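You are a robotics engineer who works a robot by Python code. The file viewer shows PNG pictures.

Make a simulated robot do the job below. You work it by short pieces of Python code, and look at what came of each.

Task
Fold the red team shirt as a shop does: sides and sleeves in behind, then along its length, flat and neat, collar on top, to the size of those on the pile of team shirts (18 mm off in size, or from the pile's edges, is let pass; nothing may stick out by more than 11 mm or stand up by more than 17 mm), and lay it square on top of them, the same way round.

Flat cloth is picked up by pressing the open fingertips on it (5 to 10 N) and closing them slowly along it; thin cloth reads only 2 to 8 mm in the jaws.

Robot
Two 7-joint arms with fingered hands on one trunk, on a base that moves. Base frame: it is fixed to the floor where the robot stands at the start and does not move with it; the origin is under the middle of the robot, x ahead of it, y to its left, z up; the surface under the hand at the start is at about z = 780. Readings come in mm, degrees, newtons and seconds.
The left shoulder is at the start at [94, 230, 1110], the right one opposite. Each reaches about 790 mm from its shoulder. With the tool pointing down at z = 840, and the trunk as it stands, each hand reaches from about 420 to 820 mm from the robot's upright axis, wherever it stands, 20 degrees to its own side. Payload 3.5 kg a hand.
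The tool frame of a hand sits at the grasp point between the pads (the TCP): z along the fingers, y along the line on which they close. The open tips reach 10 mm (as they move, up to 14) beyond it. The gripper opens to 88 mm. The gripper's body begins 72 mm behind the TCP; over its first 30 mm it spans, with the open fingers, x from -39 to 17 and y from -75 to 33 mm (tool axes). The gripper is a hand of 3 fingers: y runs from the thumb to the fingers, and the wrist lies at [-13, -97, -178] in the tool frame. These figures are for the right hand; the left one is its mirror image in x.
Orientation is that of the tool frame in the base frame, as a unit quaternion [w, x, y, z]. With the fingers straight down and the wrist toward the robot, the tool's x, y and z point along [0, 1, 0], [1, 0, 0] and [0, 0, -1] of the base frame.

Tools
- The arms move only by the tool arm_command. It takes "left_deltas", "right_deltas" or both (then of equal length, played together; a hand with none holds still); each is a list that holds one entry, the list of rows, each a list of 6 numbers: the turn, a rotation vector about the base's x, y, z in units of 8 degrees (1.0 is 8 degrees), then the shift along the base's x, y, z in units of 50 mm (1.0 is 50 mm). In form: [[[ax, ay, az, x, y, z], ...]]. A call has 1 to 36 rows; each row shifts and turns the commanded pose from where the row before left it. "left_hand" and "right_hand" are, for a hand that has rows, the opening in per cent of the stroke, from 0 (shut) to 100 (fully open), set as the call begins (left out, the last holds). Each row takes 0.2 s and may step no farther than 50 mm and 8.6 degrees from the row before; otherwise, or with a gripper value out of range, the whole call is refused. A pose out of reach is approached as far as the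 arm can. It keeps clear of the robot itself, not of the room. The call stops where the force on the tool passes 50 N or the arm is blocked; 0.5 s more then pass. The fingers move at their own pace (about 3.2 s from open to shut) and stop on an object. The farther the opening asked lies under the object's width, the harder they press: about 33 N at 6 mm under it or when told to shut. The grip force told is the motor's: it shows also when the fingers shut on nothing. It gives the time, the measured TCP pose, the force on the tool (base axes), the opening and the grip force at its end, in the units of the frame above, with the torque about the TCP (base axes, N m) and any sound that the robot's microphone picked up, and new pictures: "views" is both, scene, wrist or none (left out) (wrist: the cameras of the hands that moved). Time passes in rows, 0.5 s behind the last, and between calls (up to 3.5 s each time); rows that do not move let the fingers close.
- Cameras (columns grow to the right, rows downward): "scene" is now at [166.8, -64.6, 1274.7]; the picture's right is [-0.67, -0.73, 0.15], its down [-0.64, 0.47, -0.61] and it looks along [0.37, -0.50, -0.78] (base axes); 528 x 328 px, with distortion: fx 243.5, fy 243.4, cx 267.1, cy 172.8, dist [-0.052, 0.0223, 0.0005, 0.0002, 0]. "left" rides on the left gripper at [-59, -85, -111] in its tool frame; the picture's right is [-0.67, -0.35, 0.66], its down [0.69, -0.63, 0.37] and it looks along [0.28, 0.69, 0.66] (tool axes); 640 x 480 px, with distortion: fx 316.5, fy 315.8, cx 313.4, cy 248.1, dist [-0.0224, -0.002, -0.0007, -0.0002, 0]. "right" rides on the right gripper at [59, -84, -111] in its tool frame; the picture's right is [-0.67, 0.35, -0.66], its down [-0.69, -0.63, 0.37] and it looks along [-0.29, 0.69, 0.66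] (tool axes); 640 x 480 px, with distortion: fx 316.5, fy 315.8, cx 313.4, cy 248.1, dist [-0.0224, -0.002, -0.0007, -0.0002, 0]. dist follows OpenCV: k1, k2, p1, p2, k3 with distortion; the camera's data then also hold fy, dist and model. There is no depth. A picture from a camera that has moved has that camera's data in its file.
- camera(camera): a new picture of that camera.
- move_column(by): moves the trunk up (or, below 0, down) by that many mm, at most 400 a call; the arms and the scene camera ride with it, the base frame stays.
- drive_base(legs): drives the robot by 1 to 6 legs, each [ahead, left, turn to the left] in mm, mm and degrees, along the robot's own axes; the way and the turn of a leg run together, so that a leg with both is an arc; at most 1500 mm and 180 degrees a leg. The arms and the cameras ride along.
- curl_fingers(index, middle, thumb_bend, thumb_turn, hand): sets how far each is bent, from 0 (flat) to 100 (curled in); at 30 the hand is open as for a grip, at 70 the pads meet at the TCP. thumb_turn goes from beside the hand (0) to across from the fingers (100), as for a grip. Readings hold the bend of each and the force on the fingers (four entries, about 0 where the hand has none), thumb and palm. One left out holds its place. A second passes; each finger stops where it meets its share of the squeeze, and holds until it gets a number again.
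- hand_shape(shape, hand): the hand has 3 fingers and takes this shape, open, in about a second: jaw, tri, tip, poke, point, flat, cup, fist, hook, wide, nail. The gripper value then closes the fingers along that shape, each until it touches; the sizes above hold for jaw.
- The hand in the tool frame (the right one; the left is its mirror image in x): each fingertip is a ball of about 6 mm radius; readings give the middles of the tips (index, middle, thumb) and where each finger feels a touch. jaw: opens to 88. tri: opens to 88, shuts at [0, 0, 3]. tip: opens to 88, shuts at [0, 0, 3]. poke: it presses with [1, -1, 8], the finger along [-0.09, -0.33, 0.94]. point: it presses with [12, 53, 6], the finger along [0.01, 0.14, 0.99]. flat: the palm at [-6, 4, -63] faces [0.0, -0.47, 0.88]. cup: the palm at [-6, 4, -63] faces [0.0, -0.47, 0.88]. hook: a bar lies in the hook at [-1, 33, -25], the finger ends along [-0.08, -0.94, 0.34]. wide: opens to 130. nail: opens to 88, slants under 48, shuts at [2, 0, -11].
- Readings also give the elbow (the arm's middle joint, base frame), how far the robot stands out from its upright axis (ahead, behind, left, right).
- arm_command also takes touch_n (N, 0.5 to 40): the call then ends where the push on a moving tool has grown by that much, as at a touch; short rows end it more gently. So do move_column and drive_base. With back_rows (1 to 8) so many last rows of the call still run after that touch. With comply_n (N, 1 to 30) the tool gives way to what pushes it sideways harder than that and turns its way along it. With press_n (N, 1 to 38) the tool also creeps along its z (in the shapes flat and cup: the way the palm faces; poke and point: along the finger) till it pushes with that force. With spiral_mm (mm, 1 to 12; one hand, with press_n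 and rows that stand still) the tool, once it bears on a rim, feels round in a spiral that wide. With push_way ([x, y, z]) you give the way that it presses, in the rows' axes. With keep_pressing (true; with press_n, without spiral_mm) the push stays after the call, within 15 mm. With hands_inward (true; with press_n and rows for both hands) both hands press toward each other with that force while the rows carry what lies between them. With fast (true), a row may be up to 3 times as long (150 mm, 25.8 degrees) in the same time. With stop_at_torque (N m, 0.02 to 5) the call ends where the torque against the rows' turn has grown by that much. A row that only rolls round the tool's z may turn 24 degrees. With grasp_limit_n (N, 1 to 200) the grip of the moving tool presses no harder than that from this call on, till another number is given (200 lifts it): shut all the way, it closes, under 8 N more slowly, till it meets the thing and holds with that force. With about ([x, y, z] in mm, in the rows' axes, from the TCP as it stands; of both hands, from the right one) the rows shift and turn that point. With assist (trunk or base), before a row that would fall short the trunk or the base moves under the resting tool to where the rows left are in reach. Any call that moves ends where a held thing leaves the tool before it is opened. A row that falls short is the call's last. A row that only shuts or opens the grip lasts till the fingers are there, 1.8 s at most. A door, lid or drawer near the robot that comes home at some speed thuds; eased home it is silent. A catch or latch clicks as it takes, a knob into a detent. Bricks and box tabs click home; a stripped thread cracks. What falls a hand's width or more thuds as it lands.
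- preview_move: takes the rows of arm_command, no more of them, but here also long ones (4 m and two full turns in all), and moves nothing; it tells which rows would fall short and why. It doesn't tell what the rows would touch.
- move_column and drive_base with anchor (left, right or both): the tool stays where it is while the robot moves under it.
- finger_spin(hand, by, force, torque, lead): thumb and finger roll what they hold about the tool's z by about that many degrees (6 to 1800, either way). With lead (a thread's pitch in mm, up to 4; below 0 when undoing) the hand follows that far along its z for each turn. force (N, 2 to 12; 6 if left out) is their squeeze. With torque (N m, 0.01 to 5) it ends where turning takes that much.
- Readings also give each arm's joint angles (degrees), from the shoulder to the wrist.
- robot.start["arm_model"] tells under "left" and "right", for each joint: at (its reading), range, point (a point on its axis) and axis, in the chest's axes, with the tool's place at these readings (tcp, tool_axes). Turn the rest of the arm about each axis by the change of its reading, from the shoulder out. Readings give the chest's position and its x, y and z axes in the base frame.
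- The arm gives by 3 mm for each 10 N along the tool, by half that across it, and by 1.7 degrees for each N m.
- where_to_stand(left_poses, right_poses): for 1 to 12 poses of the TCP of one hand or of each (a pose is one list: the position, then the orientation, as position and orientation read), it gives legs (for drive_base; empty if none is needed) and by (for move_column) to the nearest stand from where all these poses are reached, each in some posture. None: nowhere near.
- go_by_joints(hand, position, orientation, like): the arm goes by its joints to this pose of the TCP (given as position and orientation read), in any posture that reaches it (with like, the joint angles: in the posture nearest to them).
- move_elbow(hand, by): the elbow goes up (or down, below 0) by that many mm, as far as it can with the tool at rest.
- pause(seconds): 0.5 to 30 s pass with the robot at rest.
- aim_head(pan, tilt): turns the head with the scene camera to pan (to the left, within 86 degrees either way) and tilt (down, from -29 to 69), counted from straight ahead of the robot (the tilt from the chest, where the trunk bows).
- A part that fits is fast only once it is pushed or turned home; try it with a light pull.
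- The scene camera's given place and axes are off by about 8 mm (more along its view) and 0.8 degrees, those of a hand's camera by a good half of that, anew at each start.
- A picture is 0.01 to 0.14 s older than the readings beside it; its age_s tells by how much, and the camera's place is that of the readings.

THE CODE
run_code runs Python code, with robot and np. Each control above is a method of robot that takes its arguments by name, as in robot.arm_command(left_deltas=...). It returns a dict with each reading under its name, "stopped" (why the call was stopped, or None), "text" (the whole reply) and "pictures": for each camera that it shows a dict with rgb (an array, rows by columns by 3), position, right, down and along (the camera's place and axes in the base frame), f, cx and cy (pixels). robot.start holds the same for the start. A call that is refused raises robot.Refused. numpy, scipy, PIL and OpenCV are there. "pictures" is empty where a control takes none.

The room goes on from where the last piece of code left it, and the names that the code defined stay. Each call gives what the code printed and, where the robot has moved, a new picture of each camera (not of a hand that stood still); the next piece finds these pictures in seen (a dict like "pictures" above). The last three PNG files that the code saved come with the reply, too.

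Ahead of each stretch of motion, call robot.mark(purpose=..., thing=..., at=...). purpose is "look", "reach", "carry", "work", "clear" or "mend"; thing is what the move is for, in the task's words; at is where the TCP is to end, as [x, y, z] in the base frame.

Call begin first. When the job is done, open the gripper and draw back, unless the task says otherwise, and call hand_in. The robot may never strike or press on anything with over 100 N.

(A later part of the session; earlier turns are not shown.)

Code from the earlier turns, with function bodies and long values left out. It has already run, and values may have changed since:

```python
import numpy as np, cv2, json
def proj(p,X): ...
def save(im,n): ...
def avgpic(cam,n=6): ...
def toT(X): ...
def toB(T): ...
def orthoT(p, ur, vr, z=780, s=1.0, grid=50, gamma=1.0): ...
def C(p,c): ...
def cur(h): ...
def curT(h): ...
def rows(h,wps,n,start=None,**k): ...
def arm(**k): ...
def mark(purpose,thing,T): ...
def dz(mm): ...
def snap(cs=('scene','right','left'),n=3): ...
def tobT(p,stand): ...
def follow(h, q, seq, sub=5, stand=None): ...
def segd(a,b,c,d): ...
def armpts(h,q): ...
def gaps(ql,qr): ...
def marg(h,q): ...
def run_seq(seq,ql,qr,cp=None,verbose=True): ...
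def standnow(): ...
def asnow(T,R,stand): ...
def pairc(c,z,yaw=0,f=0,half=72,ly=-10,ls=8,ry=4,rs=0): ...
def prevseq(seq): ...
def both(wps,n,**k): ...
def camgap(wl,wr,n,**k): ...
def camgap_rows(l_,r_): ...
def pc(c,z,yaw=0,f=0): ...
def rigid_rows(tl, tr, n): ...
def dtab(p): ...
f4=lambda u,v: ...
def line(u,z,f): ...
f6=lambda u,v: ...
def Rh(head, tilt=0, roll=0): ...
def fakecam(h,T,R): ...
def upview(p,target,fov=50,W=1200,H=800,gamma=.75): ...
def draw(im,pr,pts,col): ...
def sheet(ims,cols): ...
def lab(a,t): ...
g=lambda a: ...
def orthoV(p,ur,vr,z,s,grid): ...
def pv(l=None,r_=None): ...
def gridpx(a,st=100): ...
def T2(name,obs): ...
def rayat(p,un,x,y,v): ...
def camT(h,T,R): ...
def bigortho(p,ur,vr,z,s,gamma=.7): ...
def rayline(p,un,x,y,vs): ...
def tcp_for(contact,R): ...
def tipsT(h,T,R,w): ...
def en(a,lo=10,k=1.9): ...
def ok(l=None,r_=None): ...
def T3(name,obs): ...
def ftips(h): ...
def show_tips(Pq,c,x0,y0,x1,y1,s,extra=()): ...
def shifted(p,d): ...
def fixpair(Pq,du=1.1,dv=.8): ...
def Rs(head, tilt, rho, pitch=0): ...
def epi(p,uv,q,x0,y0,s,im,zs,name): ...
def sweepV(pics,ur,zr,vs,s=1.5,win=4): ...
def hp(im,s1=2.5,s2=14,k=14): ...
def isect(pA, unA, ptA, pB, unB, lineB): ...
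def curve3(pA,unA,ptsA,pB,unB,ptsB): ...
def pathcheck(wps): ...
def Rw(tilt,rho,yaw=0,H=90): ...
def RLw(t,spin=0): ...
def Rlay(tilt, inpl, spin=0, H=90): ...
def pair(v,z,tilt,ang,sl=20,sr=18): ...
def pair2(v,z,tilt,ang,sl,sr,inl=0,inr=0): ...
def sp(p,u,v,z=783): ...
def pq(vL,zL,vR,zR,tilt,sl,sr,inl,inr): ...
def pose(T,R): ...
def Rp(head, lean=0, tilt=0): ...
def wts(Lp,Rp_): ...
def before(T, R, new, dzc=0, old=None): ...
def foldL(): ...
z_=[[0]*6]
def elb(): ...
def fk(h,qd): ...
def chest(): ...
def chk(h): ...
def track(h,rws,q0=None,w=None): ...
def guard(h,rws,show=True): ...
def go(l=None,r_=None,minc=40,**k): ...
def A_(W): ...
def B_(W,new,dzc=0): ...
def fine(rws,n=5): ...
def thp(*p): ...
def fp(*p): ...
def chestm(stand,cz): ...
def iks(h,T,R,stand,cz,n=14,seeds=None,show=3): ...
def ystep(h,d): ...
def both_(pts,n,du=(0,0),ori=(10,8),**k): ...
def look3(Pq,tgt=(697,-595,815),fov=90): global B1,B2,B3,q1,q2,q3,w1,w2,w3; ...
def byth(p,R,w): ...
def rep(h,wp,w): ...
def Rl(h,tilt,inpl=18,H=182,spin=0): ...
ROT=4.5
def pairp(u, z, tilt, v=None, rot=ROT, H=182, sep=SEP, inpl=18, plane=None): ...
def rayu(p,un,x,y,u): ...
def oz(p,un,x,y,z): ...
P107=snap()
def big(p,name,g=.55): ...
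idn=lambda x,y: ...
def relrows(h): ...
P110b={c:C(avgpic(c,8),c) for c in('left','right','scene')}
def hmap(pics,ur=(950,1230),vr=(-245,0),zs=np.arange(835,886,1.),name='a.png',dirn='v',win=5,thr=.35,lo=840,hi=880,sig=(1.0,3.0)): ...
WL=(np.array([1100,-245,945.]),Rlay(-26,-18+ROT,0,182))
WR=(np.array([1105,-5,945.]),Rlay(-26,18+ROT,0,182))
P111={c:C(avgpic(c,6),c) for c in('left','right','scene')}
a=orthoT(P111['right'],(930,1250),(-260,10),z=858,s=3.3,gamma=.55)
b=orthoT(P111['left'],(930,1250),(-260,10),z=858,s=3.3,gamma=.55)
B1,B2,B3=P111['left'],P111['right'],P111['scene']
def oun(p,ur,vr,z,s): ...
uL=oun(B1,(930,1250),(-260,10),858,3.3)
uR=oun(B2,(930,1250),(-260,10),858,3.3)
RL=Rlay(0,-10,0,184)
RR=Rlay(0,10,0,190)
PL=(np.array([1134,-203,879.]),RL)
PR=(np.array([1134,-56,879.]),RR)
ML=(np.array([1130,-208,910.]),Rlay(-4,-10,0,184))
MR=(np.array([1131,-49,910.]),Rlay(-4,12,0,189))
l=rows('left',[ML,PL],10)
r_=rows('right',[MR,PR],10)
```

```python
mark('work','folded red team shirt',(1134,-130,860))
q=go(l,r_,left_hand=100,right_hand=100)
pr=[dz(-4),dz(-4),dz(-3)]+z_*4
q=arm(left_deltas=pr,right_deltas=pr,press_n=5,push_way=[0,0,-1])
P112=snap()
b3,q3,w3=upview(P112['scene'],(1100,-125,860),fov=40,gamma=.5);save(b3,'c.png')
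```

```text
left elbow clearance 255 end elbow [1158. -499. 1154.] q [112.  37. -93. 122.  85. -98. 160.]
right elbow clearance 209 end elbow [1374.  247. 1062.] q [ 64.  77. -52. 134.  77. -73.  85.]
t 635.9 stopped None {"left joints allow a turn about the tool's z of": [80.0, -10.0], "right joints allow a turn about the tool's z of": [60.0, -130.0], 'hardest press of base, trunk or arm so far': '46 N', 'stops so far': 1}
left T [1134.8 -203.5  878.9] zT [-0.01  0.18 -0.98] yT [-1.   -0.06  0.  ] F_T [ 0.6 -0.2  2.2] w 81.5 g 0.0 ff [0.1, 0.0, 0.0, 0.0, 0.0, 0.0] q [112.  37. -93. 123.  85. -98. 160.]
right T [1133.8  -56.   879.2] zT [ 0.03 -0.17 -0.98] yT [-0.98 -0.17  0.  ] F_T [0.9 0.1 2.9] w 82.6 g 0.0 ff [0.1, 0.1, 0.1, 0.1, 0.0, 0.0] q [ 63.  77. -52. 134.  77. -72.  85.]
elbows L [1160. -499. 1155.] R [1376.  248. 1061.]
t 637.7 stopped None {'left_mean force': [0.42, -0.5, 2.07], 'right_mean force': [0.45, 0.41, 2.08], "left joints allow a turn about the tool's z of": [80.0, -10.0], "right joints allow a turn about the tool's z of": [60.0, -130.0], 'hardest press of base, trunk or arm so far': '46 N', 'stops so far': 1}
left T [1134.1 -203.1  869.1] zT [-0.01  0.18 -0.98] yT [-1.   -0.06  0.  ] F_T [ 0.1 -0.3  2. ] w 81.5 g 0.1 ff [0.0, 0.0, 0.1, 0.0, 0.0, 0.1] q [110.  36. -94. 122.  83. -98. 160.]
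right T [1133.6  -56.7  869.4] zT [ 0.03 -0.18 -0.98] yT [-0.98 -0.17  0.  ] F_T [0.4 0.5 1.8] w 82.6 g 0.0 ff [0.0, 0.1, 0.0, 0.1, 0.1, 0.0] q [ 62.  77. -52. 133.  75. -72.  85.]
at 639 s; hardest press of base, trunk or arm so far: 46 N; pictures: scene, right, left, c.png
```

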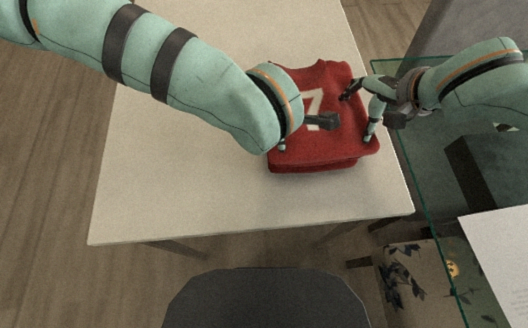

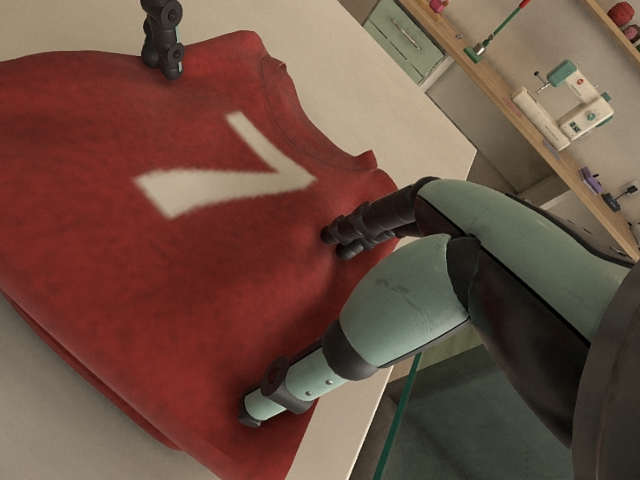

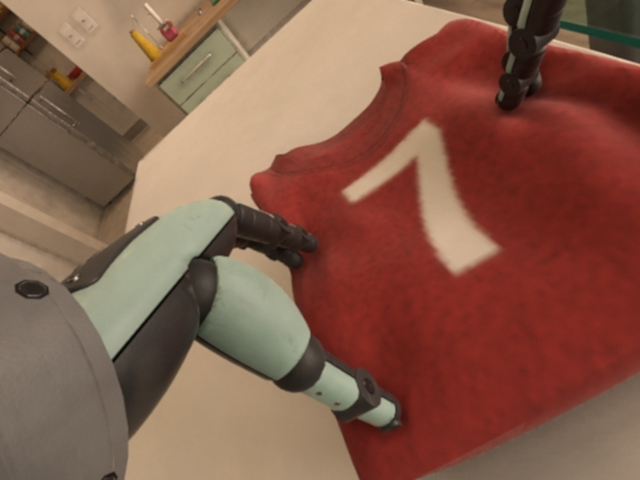

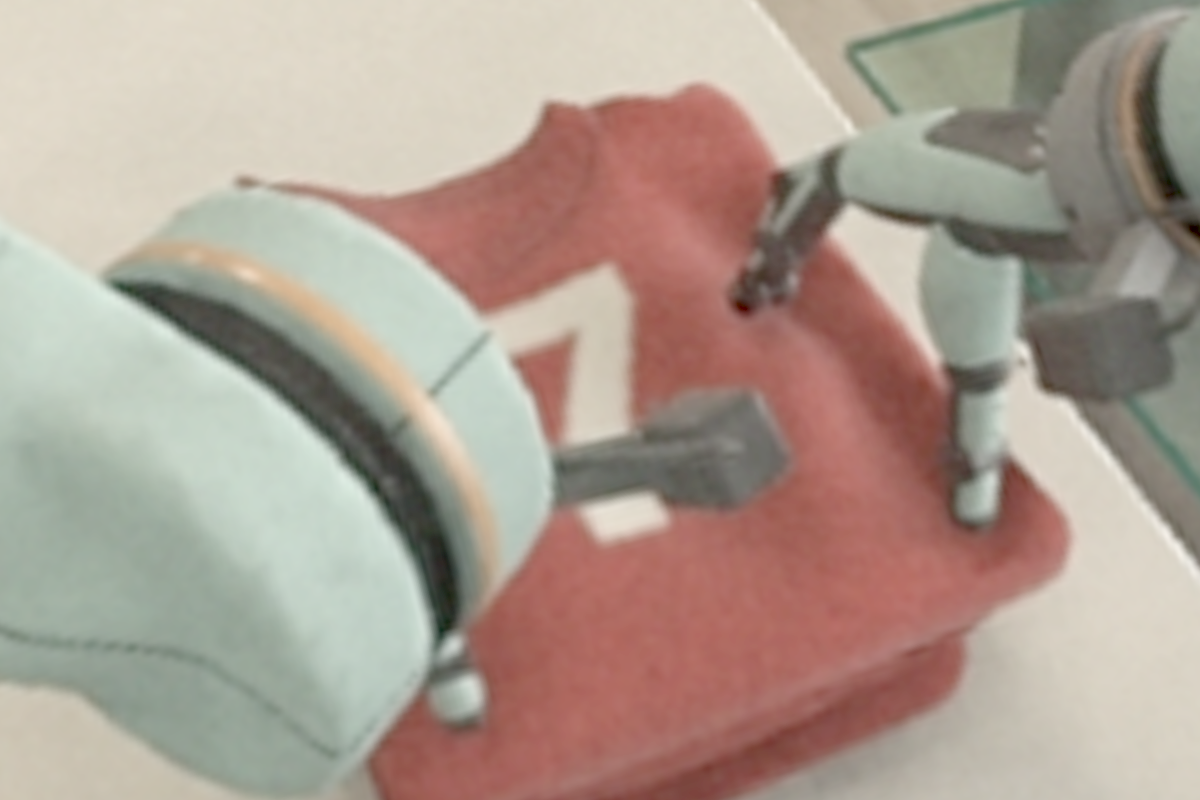

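```python
pr=[dz(-2.5)]*4+z_*2
q=arm(left_deltas=pr,right_deltas=pr,touch_n=6)
P113=snap()
b3,q3,w3=upview(P113['scene'],(1100,-125,860),fov=40,gamma=.5);save(b3,'c.png')
```

```text
t 643.0 stopped None {'left_mean force': [-0.86, -0.2, 4.34], 'right_mean force': [1.18, 0.28, 4.17], "left joints allow a turn about the tool's z of": [200.0, -10.0], "right joints allow a turn about the tool's z of": [60.0, -130.0], 'hardest press of base, trunk or arm so far': '46 N', 'stops so far': 1}
left T [1134.1 -203.8  860.3] zT [-0.02  0.18 -0.98] yT [-1.   -0.06  0.01] F_T [-0.9 -0.5  4.3] w 85.7 g 0.0 ff [0.0, 0.1, 0.0, 0.0, 0.0, 0.0] q [109.  36. -95. 122.  82. -98. 161.]
right T [1133.9  -56.4  860.3] zT [ 0.03 -0.17 -0.98] yT [-0.98 -0.17  0.  ] F_T [1.2 0.3 4.1] w 85.7 g 0.1 ff [0.1, 0.0, 0.0, 0.0, 0.0, 0.0] q [ 61.  76. -52. 133.  73. -71.  85.]
at 643 s; hardest press of base, trunk or arm so far: 46 N; pictures: scene, right, left, c.png
```

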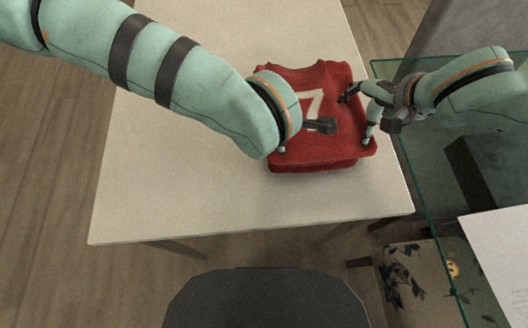

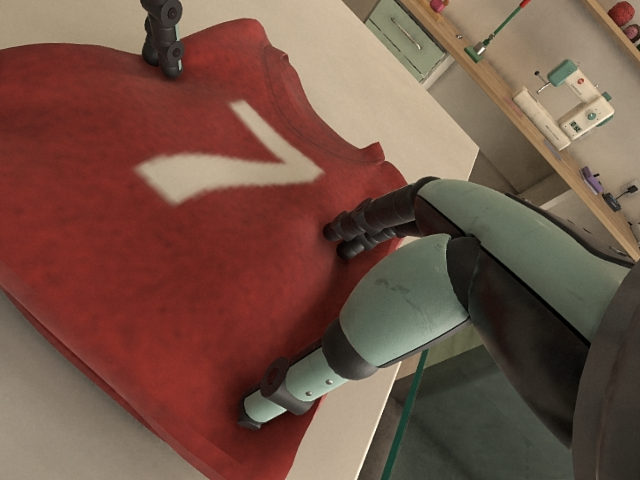

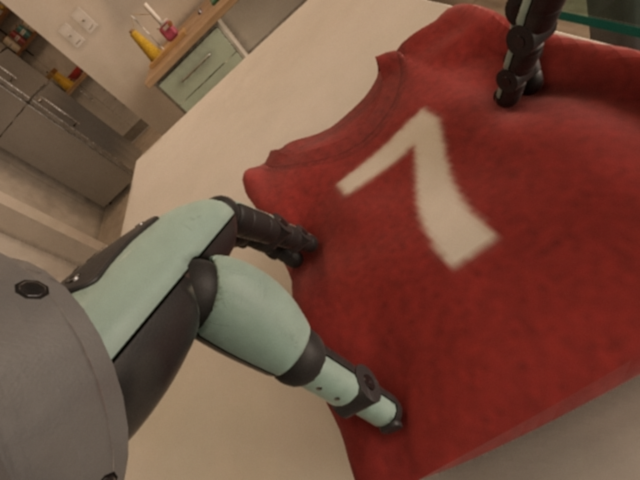

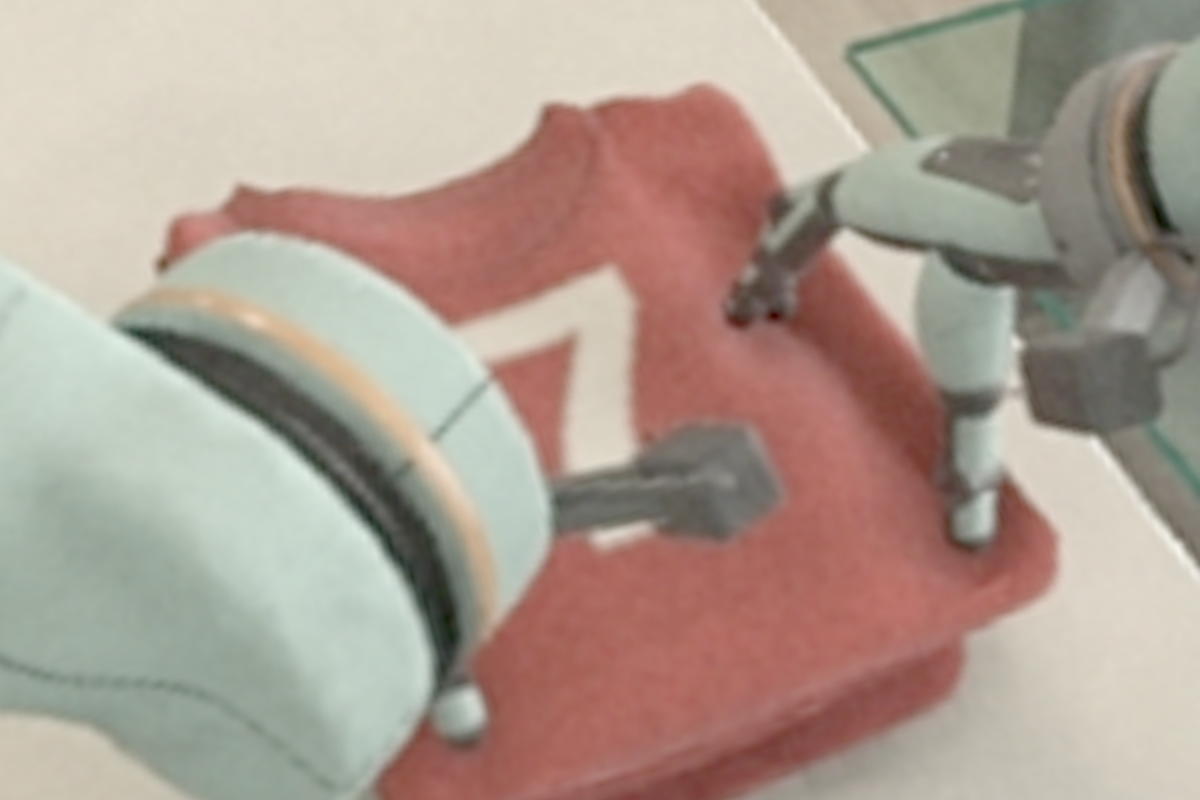

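```python
A1=(np.array([1134,-204,895.]),cur('left')[1]);A2=(np.array([1134,-56,895.]),cur('right')[1])
WL=(np.array([1105,-213,925.]),Rlay(-14,-13,0,183));WR=(np.array([1108,-42,925.]),Rlay(-14,15,0,184))
l=[dz(8),dz(12),dz(14.7)]+[list(x) for x in rows('left',[WL],6,start=A1)];r_=[dz(8),dz(12),dz(14.7)]+[list(x) for x in rows('right',[WR],6,start=A2)]
mark('reach','folded red team shirt',(1106,-128,925))
q=go(l,r_)
P114={c:C(avgpic(c,6),c) for c in('left','right','scene')}
a=orthoT(P114['right'],(930,1250),(-260,10),z=858,s=3.3,gamma=.55);save(a,'a.png')
b=orthoT(P114['left'],(930,1250),(-260,10),z=858,s=3.3,gamma=.55);save(b,'b.png')
H4=hmap([P114['left'],P114['right']],thr=.25,dirn='v',win=7,name='c.png',sig=(1.3,4.0))
print([toT(P114[c]['position']).round() for c in P114])
```

```text
left elbow clearance 246 end elbow [1166. -548. 1162.] q [110.  46. -84. 113. 100. -88. 136.]
right elbow clearance 200 end elbow [1348.  233. 1092.] q [ 76.  76. -53. 119. 106. -83.  82.]
t 645.4 stopped None {"left joints allow a turn about the tool's z of": [150.0, -70.0], "right joints allow a turn about the tool's z of": [100.0, -100.0], 'hardest press of base, trunk or arm so far': '46 N', 'stops so far': 1}
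left T [1105.7 -212.4  924. ] zT [ 0.22  0.24 -0.95] yT [-0.97 -0.06 -0.24] F_T [ 0.4  1.1 -0.1] w 86.5 g 0.0 ff [0.0, 0.0, 0.0, 0.1, 0.1, 0.0] q [110.  46. -84. 114. 100. -88. 136.]
right T [1107.9  -42.3  923.6] zT [ 0.25 -0.24 -0.94] yT [-0.97 -0.07 -0.24] F_T [ 1.6 -0.5  1.3] w 85.4 g 0.1 ff [0.0, 0.1, 0.0, 0.0, 0.1, 0.0] q [ 76.  76. -53. 119. 106. -83.  82.]
elbows L [1167. -546. 1163.] R [1349.  234. 1092.]
[array([1160., -177., 1073.]), array([1165.,  -65., 1061.]), array([1390., -248., 1243.])]
at 645 s; hardest press of base, trunk or arm so far: 46 N; pictures: scene, right, left, a.png, b.png, c.png
```

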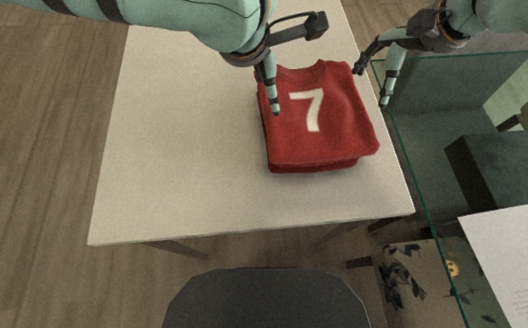

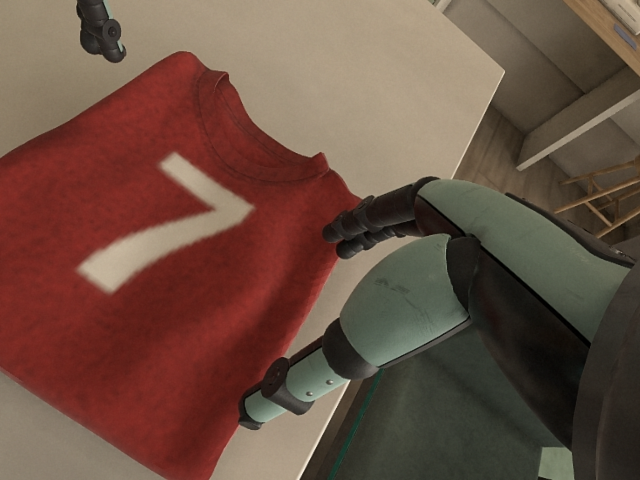

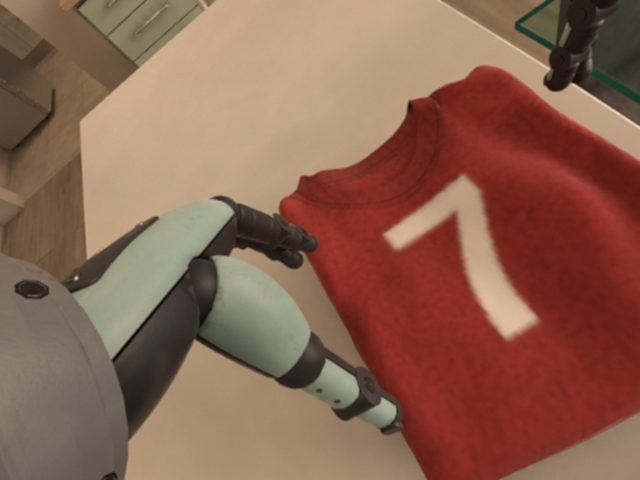

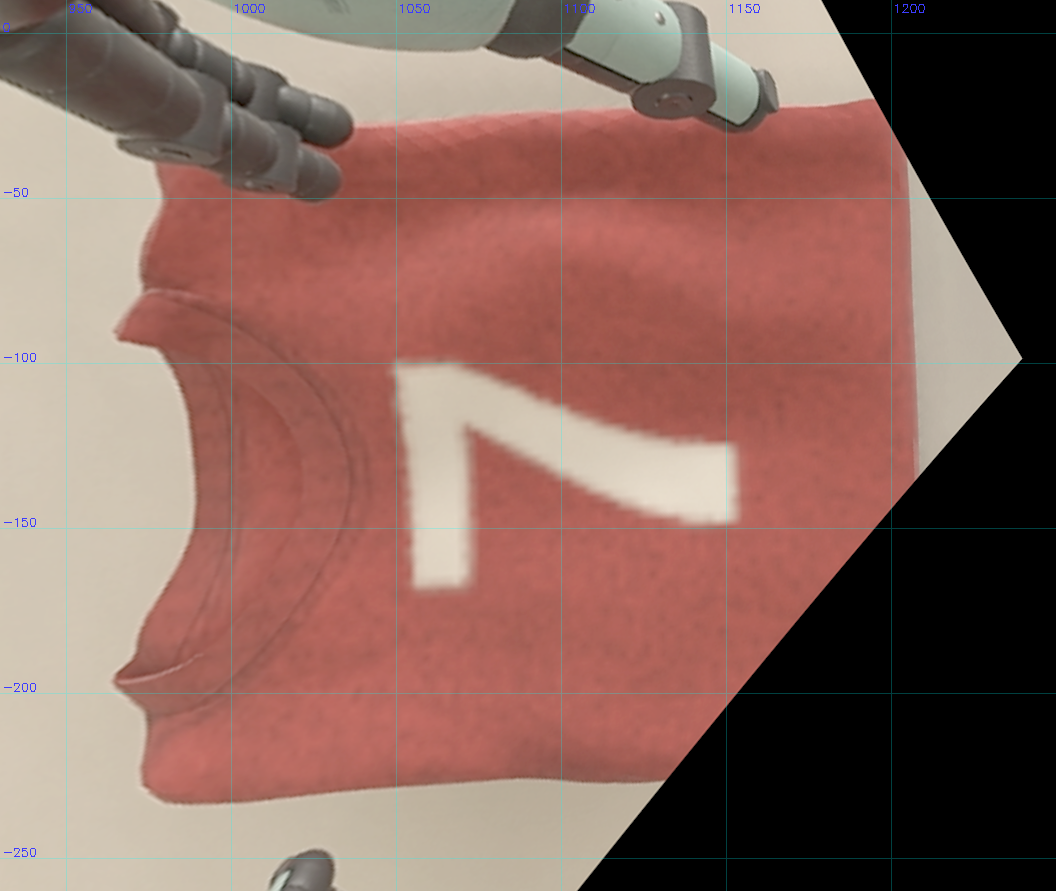

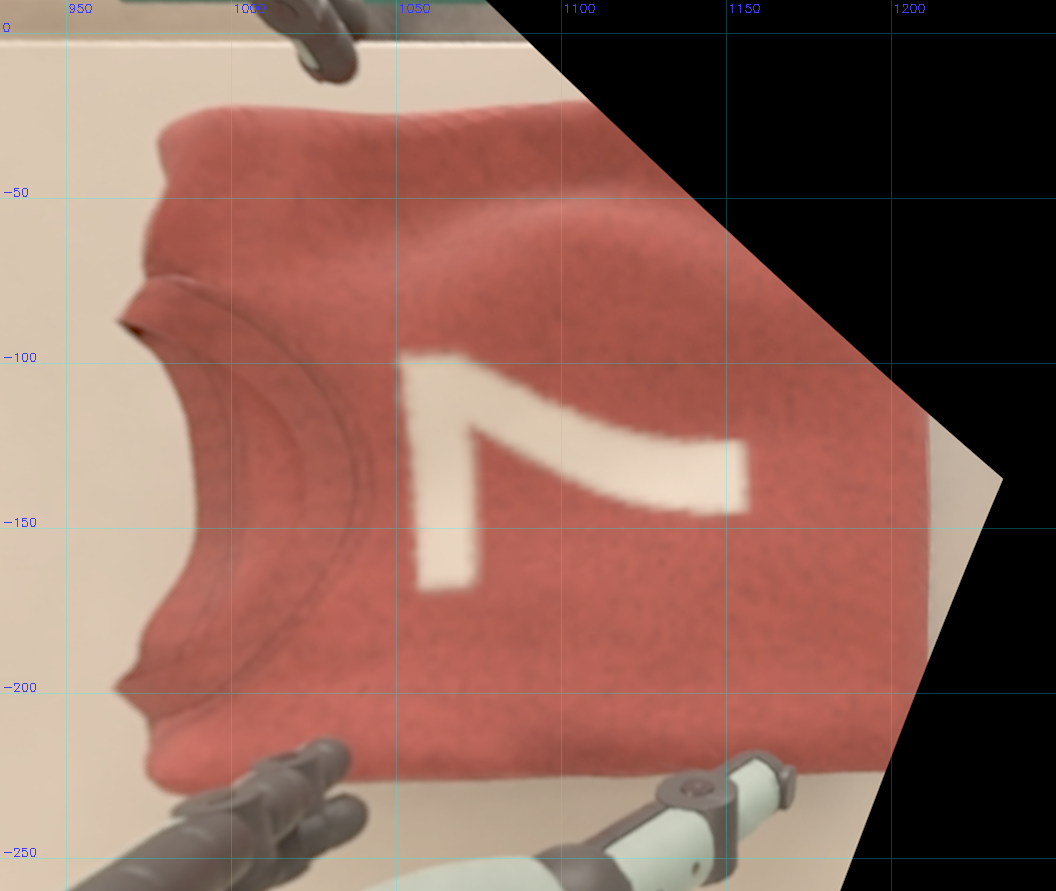

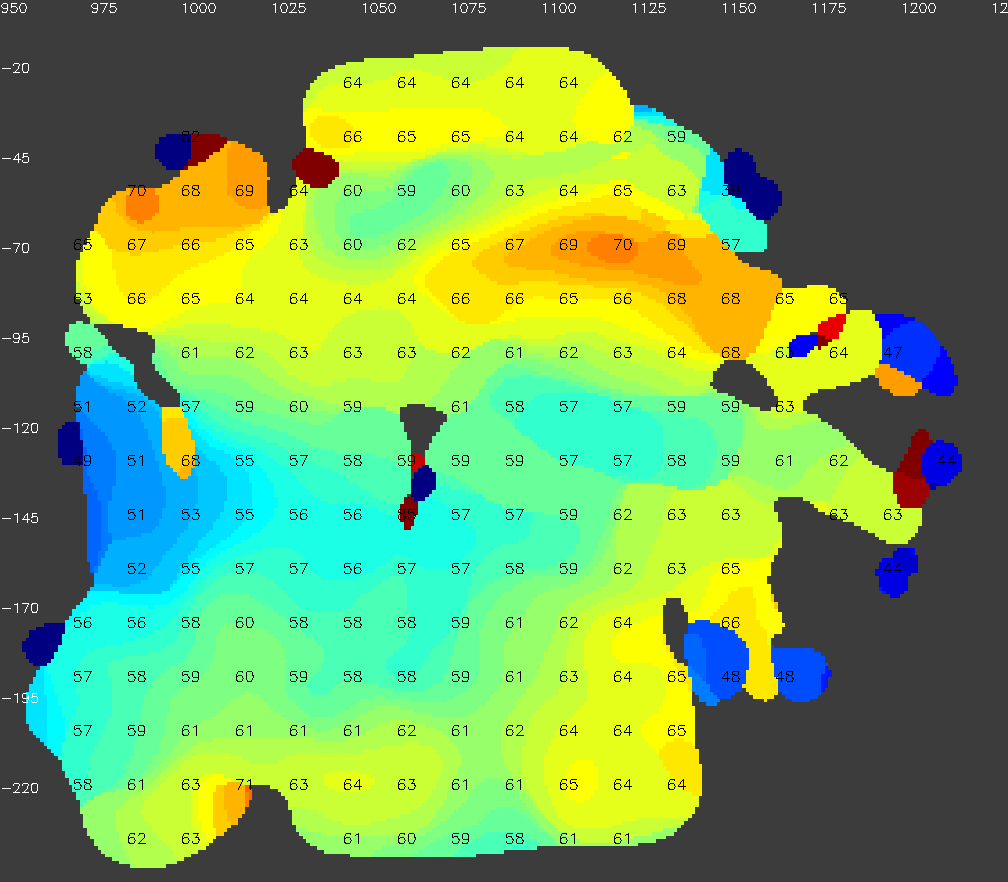

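```python
RR=Rlay(0,9,0,168)
PR=(np.array([1047,-62,880.]),RR);MR=(np.array([1052,-60,903.]),Rlay(-2,10,0,170))
rep('right',PR,88)
WL=(np.array([1125,-262,975.]),Rlay(-24,-14,0,182))
r_=[list(x) for x in rows('right',[MR,PR],9)];l=[list(x) for x in rows('left',[WL],9)]
mark('work','folded red team shirt',(1047,-62,858))
q=go(l,r_)
pr=[dz(-4.4)]*5+z_*2
q=arm(right_deltas=pr,touch_n=6)
P115=snap()
big(P115['left'],'a.png')
```

```text
right TCP [1047.  -62.  880.] tips [[997.0, -57.0, 877.0], [1000.0, -44.0, 875.0], [1097.0, -73.0, 878.0]] cam [1121. -119.  999.]
left elbow clearance 291 end elbow [1188. -603. 1185.] q [112.  58. -79. 116. 119. -89. 125.]
right elbow clearance 208 end elbow [1303.  200. 1057.] q [ 77.  64. -61. 118.  76. -89. 110.]
t 647.7 stopped None {"left joints allow a turn about the tool's z of": [130.0, -60.0], "right joints allow a turn about the tool's z of": [50.0, -150.0], 'hardest press of base, trunk or arm so far': '46 N', 'stops so far': 1}
left T [1124.6 -262.5  975.1] zT [ 0.39  0.26 -0.89] yT [-0.91 -0.03 -0.41] F_T [-0.2  2.5 -0.6] w 86.5 g 0.1 ff [0.1, 0.0, 0.0, 0.0, 0.0, 0.0] q [112.  58. -79. 116. 119. -88. 125.]
right T [1046.9  -62.4  879.6] zT [-0.03 -0.15 -0.99] yT [-0.98  0.21 -0.  ] F_T [0.6 0.1 2.4] w 85.4 g 0.1 ff [0.1, 0.1, 0.1, 0.1, 0.1, 0.0] q [ 77.  64. -61. 118.  76. -89. 110.]
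elbows L [1190. -602. 1187.] R [1305.  200. 1057.]
t 649.7 stopped None {'left_mean force': [0.11, 2.02, -0.12], 'right_mean force': [3.19, -0.1, 5.52], "right joints allow a turn about the tool's z of": [50.0, -160.0], 'hardest press of base, trunk or arm so far': '46 N', 'stops so far': 1}
left T [1124.8 -262.2  975.6] zT [ 0.39  0.26 -0.89] yT [-0.91 -0.03 -0.41] F_T [-0.3  2.  -0.1] w 86.5 g 0.0 ff [0.0, 0.0, 0.1, 0.0, 0.0, 0.0] q [112.  58. -79. 116. 119. -88. 125.]
right T [1046.6  -62.6  859.2] zT [-0.03 -0.15 -0.99] yT [-0.98  0.21 -0.  ] F_T [2.9 1.  6. ] w 80.1 g 0.0 ff [0.0, 0.0, 0.0, 0.0, 0.0, 0.1] q [ 74.  63. -62. 117.  72. -88. 110.]
at 650 s; hardest press of base, trunk or arm so far: 46 N; pictures: scene, right, left, a.png
```

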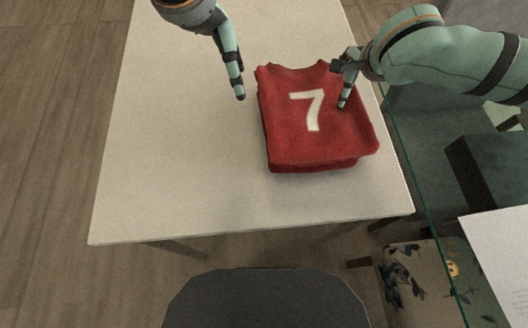

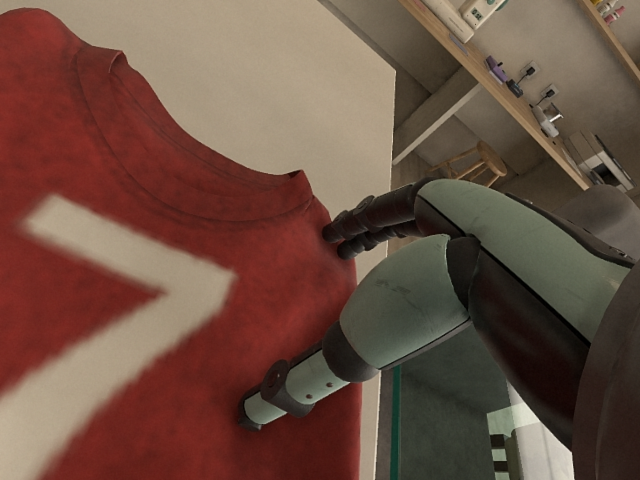

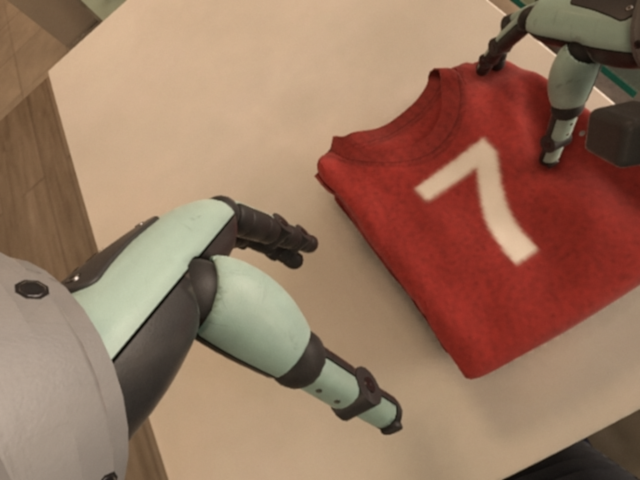

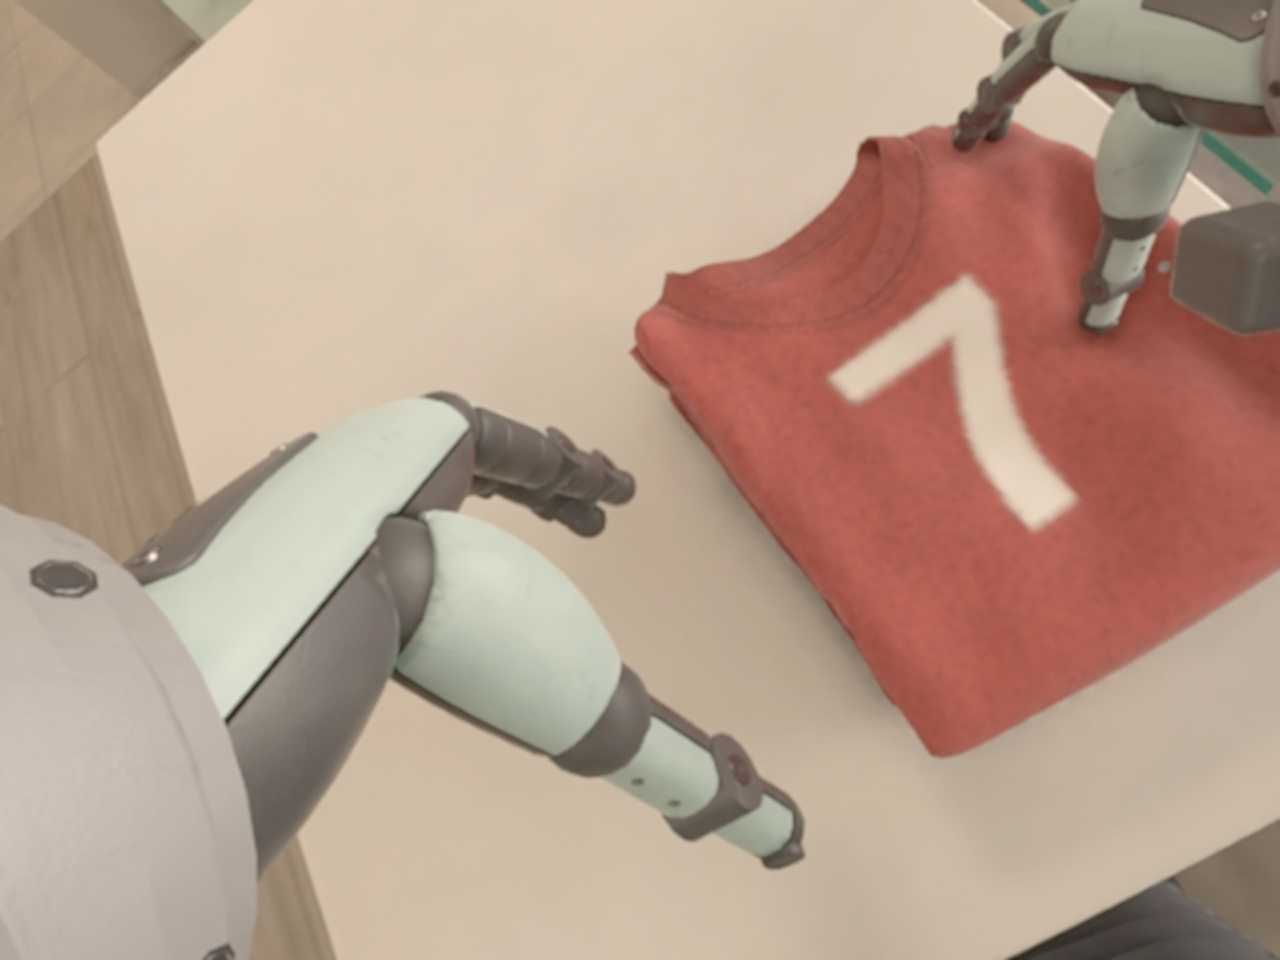

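```python
T0=curT('right');A2=(T0+np.array([0,0,35.]),cur('right')[1])
WR=(np.array([1130,-15,970.]),Rlay(-24,16,0,182))
r_=[dz(8),dz(12),dz(15)]+[list(x) for x in rows('right',[WR],9,start=A2)]
mark('clear','folded red team shirt',(1130,-15,970))
q=go(None,r_)
P116={c:C(avgpic(c,8),c) for c in('left','right','scene')}
a=orthoT(P116['right'],(930,1250),(-260,10),z=858,s=3.3,gamma=.55);save(a,'a.png')
b=orthoT(P116['left'],(930,1250),(-260,10),z=858,s=3.3,gamma=.55);save(b,'b.png')
H5=hmap([P116['left'],P116['right']],thr=.22,dirn='v',win=7,name='c.png',sig=(1.3,4.0))
print([toT(P116[c]['position']).round() for c in P116])
```

```text
right elbow clearance 197 end elbow [1360.  237. 1124.] q [ 83.  81. -54. 114. 127. -94.  83.]
t 652.5 stopped None {"right joints allow a turn about the tool's z of": [80.0, -80.0], 'hardest press of base, trunk or arm so far': '46 N', 'stops so far': 1}
left T [1124.7 -261.9  975.7] zT [ 0.39  0.26 -0.89] yT [-0.91 -0.03 -0.41] F_T [-0.5  2.1 -0.2] w 86.5 g 0.0 ff [0.0, 0.1, 0.0, 0.0, 0.0, 0.1] q [112.  58. -79. 116. 119. -88. 125.]
right T [1129.9  -14.1  969. ] zT [ 0.4  -0.26 -0.88] yT [-0.91 -0.04 -0.4 ] F_T [ 2.  -0.7  1.8] w 79.2 g 0.0 ff [0.0, 0.1, 0.0, 0.0, 0.0, 0.1] q [ 83.  81. -53. 114. 127. -93.  82.]
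elbows L [1190. -601. 1187.] R [1362.  239. 1123.]
[array([1153., -231., 1132.]), array([1162.,  -38., 1114.]), array([1390., -248., 1243.])]
at 657 s; hardest press of base, trunk or arm so far: 46 N; pictures: scene, right, a.png, b.png, c.png
```

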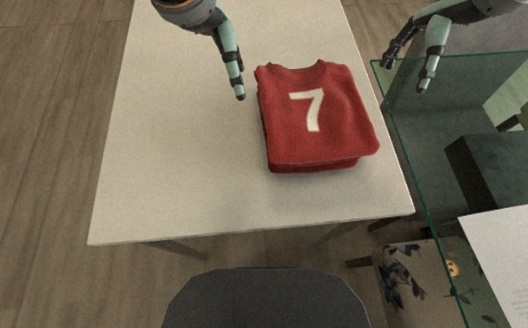

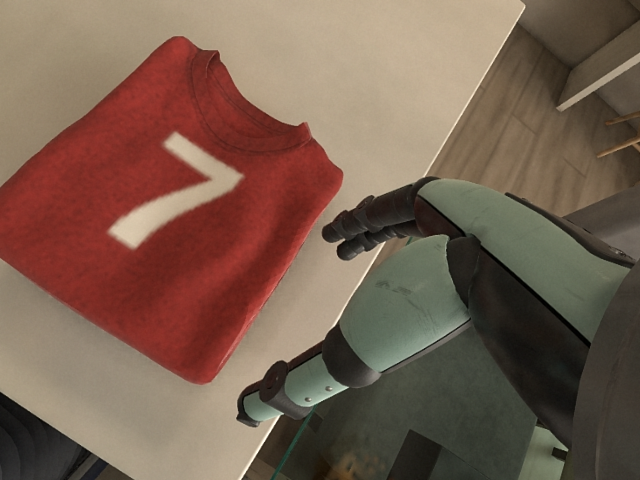

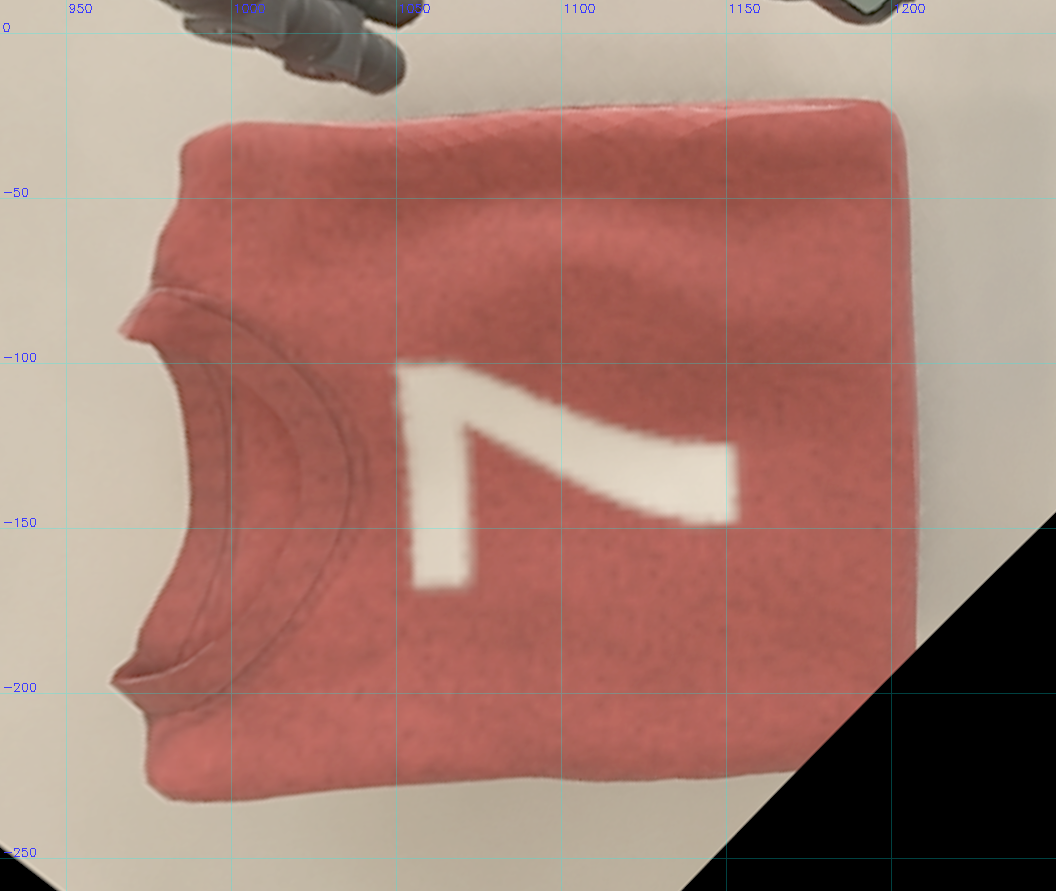

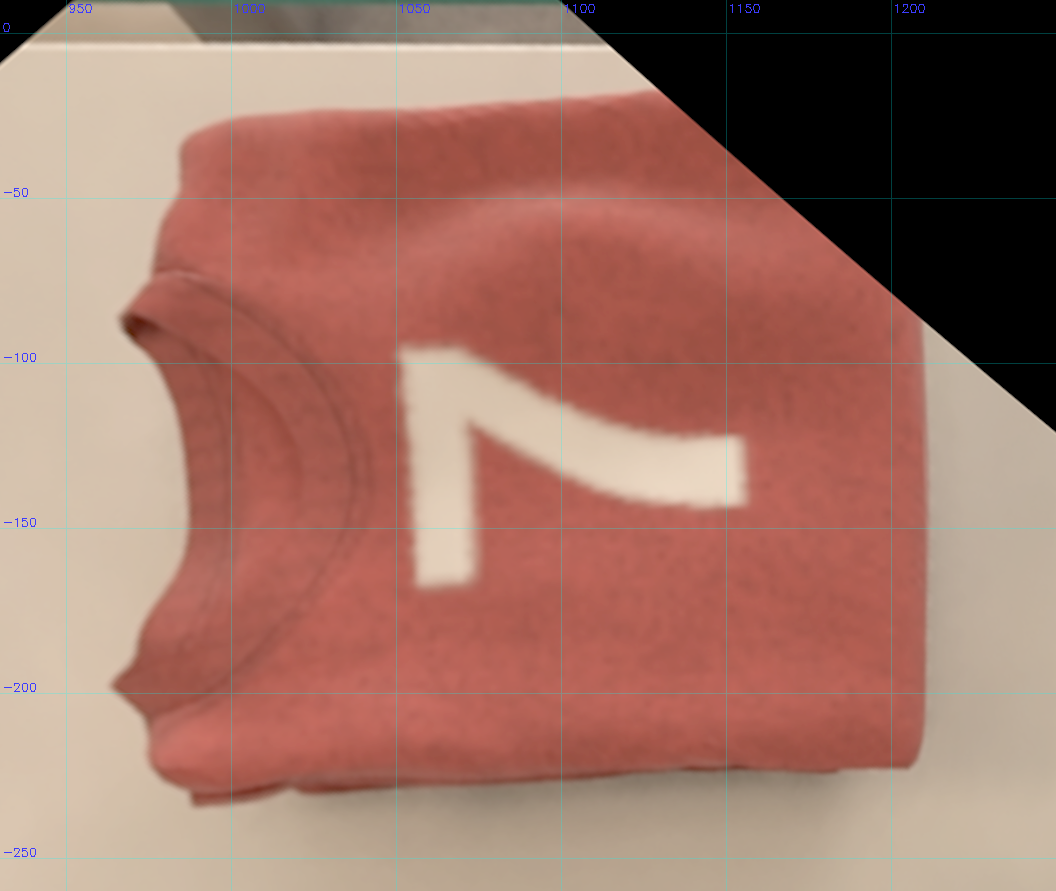

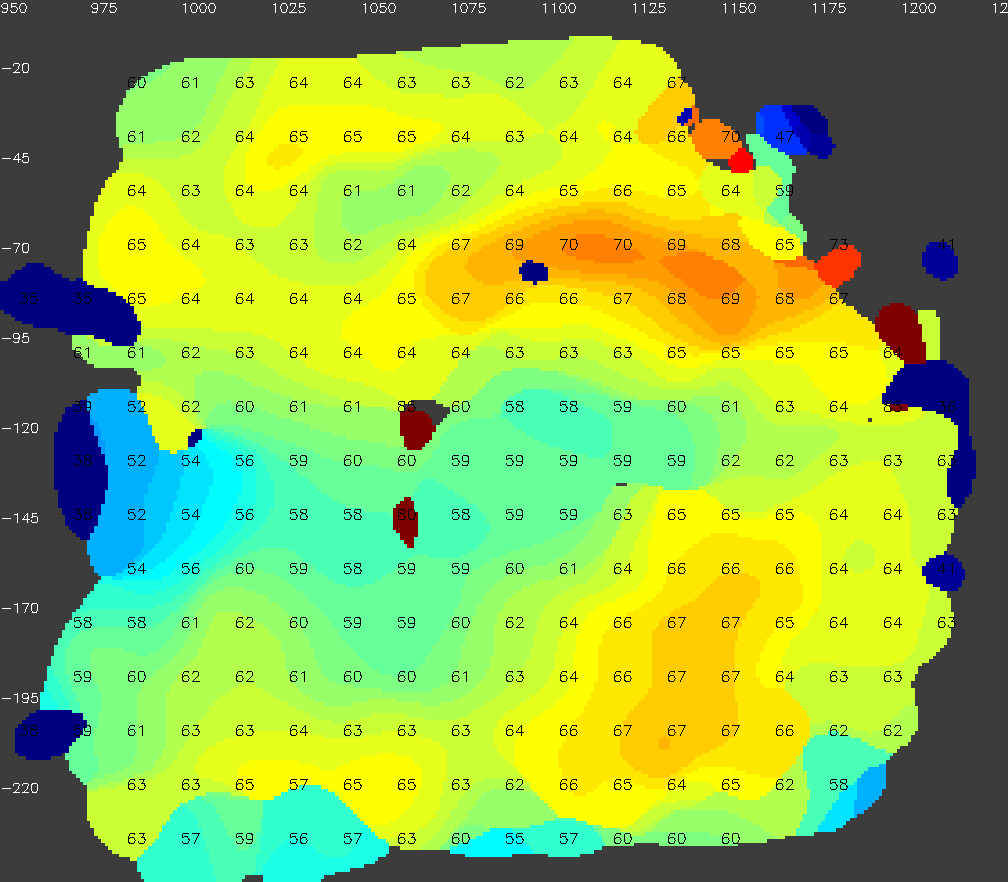

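```python
B1,B2=P107['left'],P107['right']
T2('top Rtip',[(B1,idn,991,188),(B2,idn,604,350)])
T2('top Ltip',[(B1,idn,662,420),(B2,idn,266,162)])
T2('low Rtip',[(B1,idn,938,195),(B2,idn,612,337)])
T2('low Ltip',[(B1,idn,655,412),(B2,idn,315,172)])
b3,q3,w3=upview(P116['scene'],(1170,-125,830),fov=34,gamma=.42);
for z in (779,798,818,837,863):
    cv2.line(b3,q3((1204,-150,z)),q3((1204,-135,z)),(0,255,255),1);cv2.putText(b3,str(z),q3((1204,-133,z)),0,.5,(0,255,255),1)
save(b3,'a.png')
a,qa,wa=upview(P112['right'],(1200,-130,825),fov=70,gamma=.42);save(a,'b.png')
a,qa,wa=upview(P116['left'],(1100,-225,825),fov=60,gamma=.42);save(a,'c.png')
```

```text
top Rtip [957.3 -77.1 831.1] [1.3, 1.3]
top Ltip [ 961.3 -185.2  827.2] [0.4, 0.4]
low Rtip [950.9 -79.6 811.1] [0.9, 0.9]
low Ltip [ 956.7 -185.8  806.3] [1.3, 1.3]
at 657 s; hardest press of base, trunk or arm so far: 46 N; pictures: a.png, b.png, c.png
```

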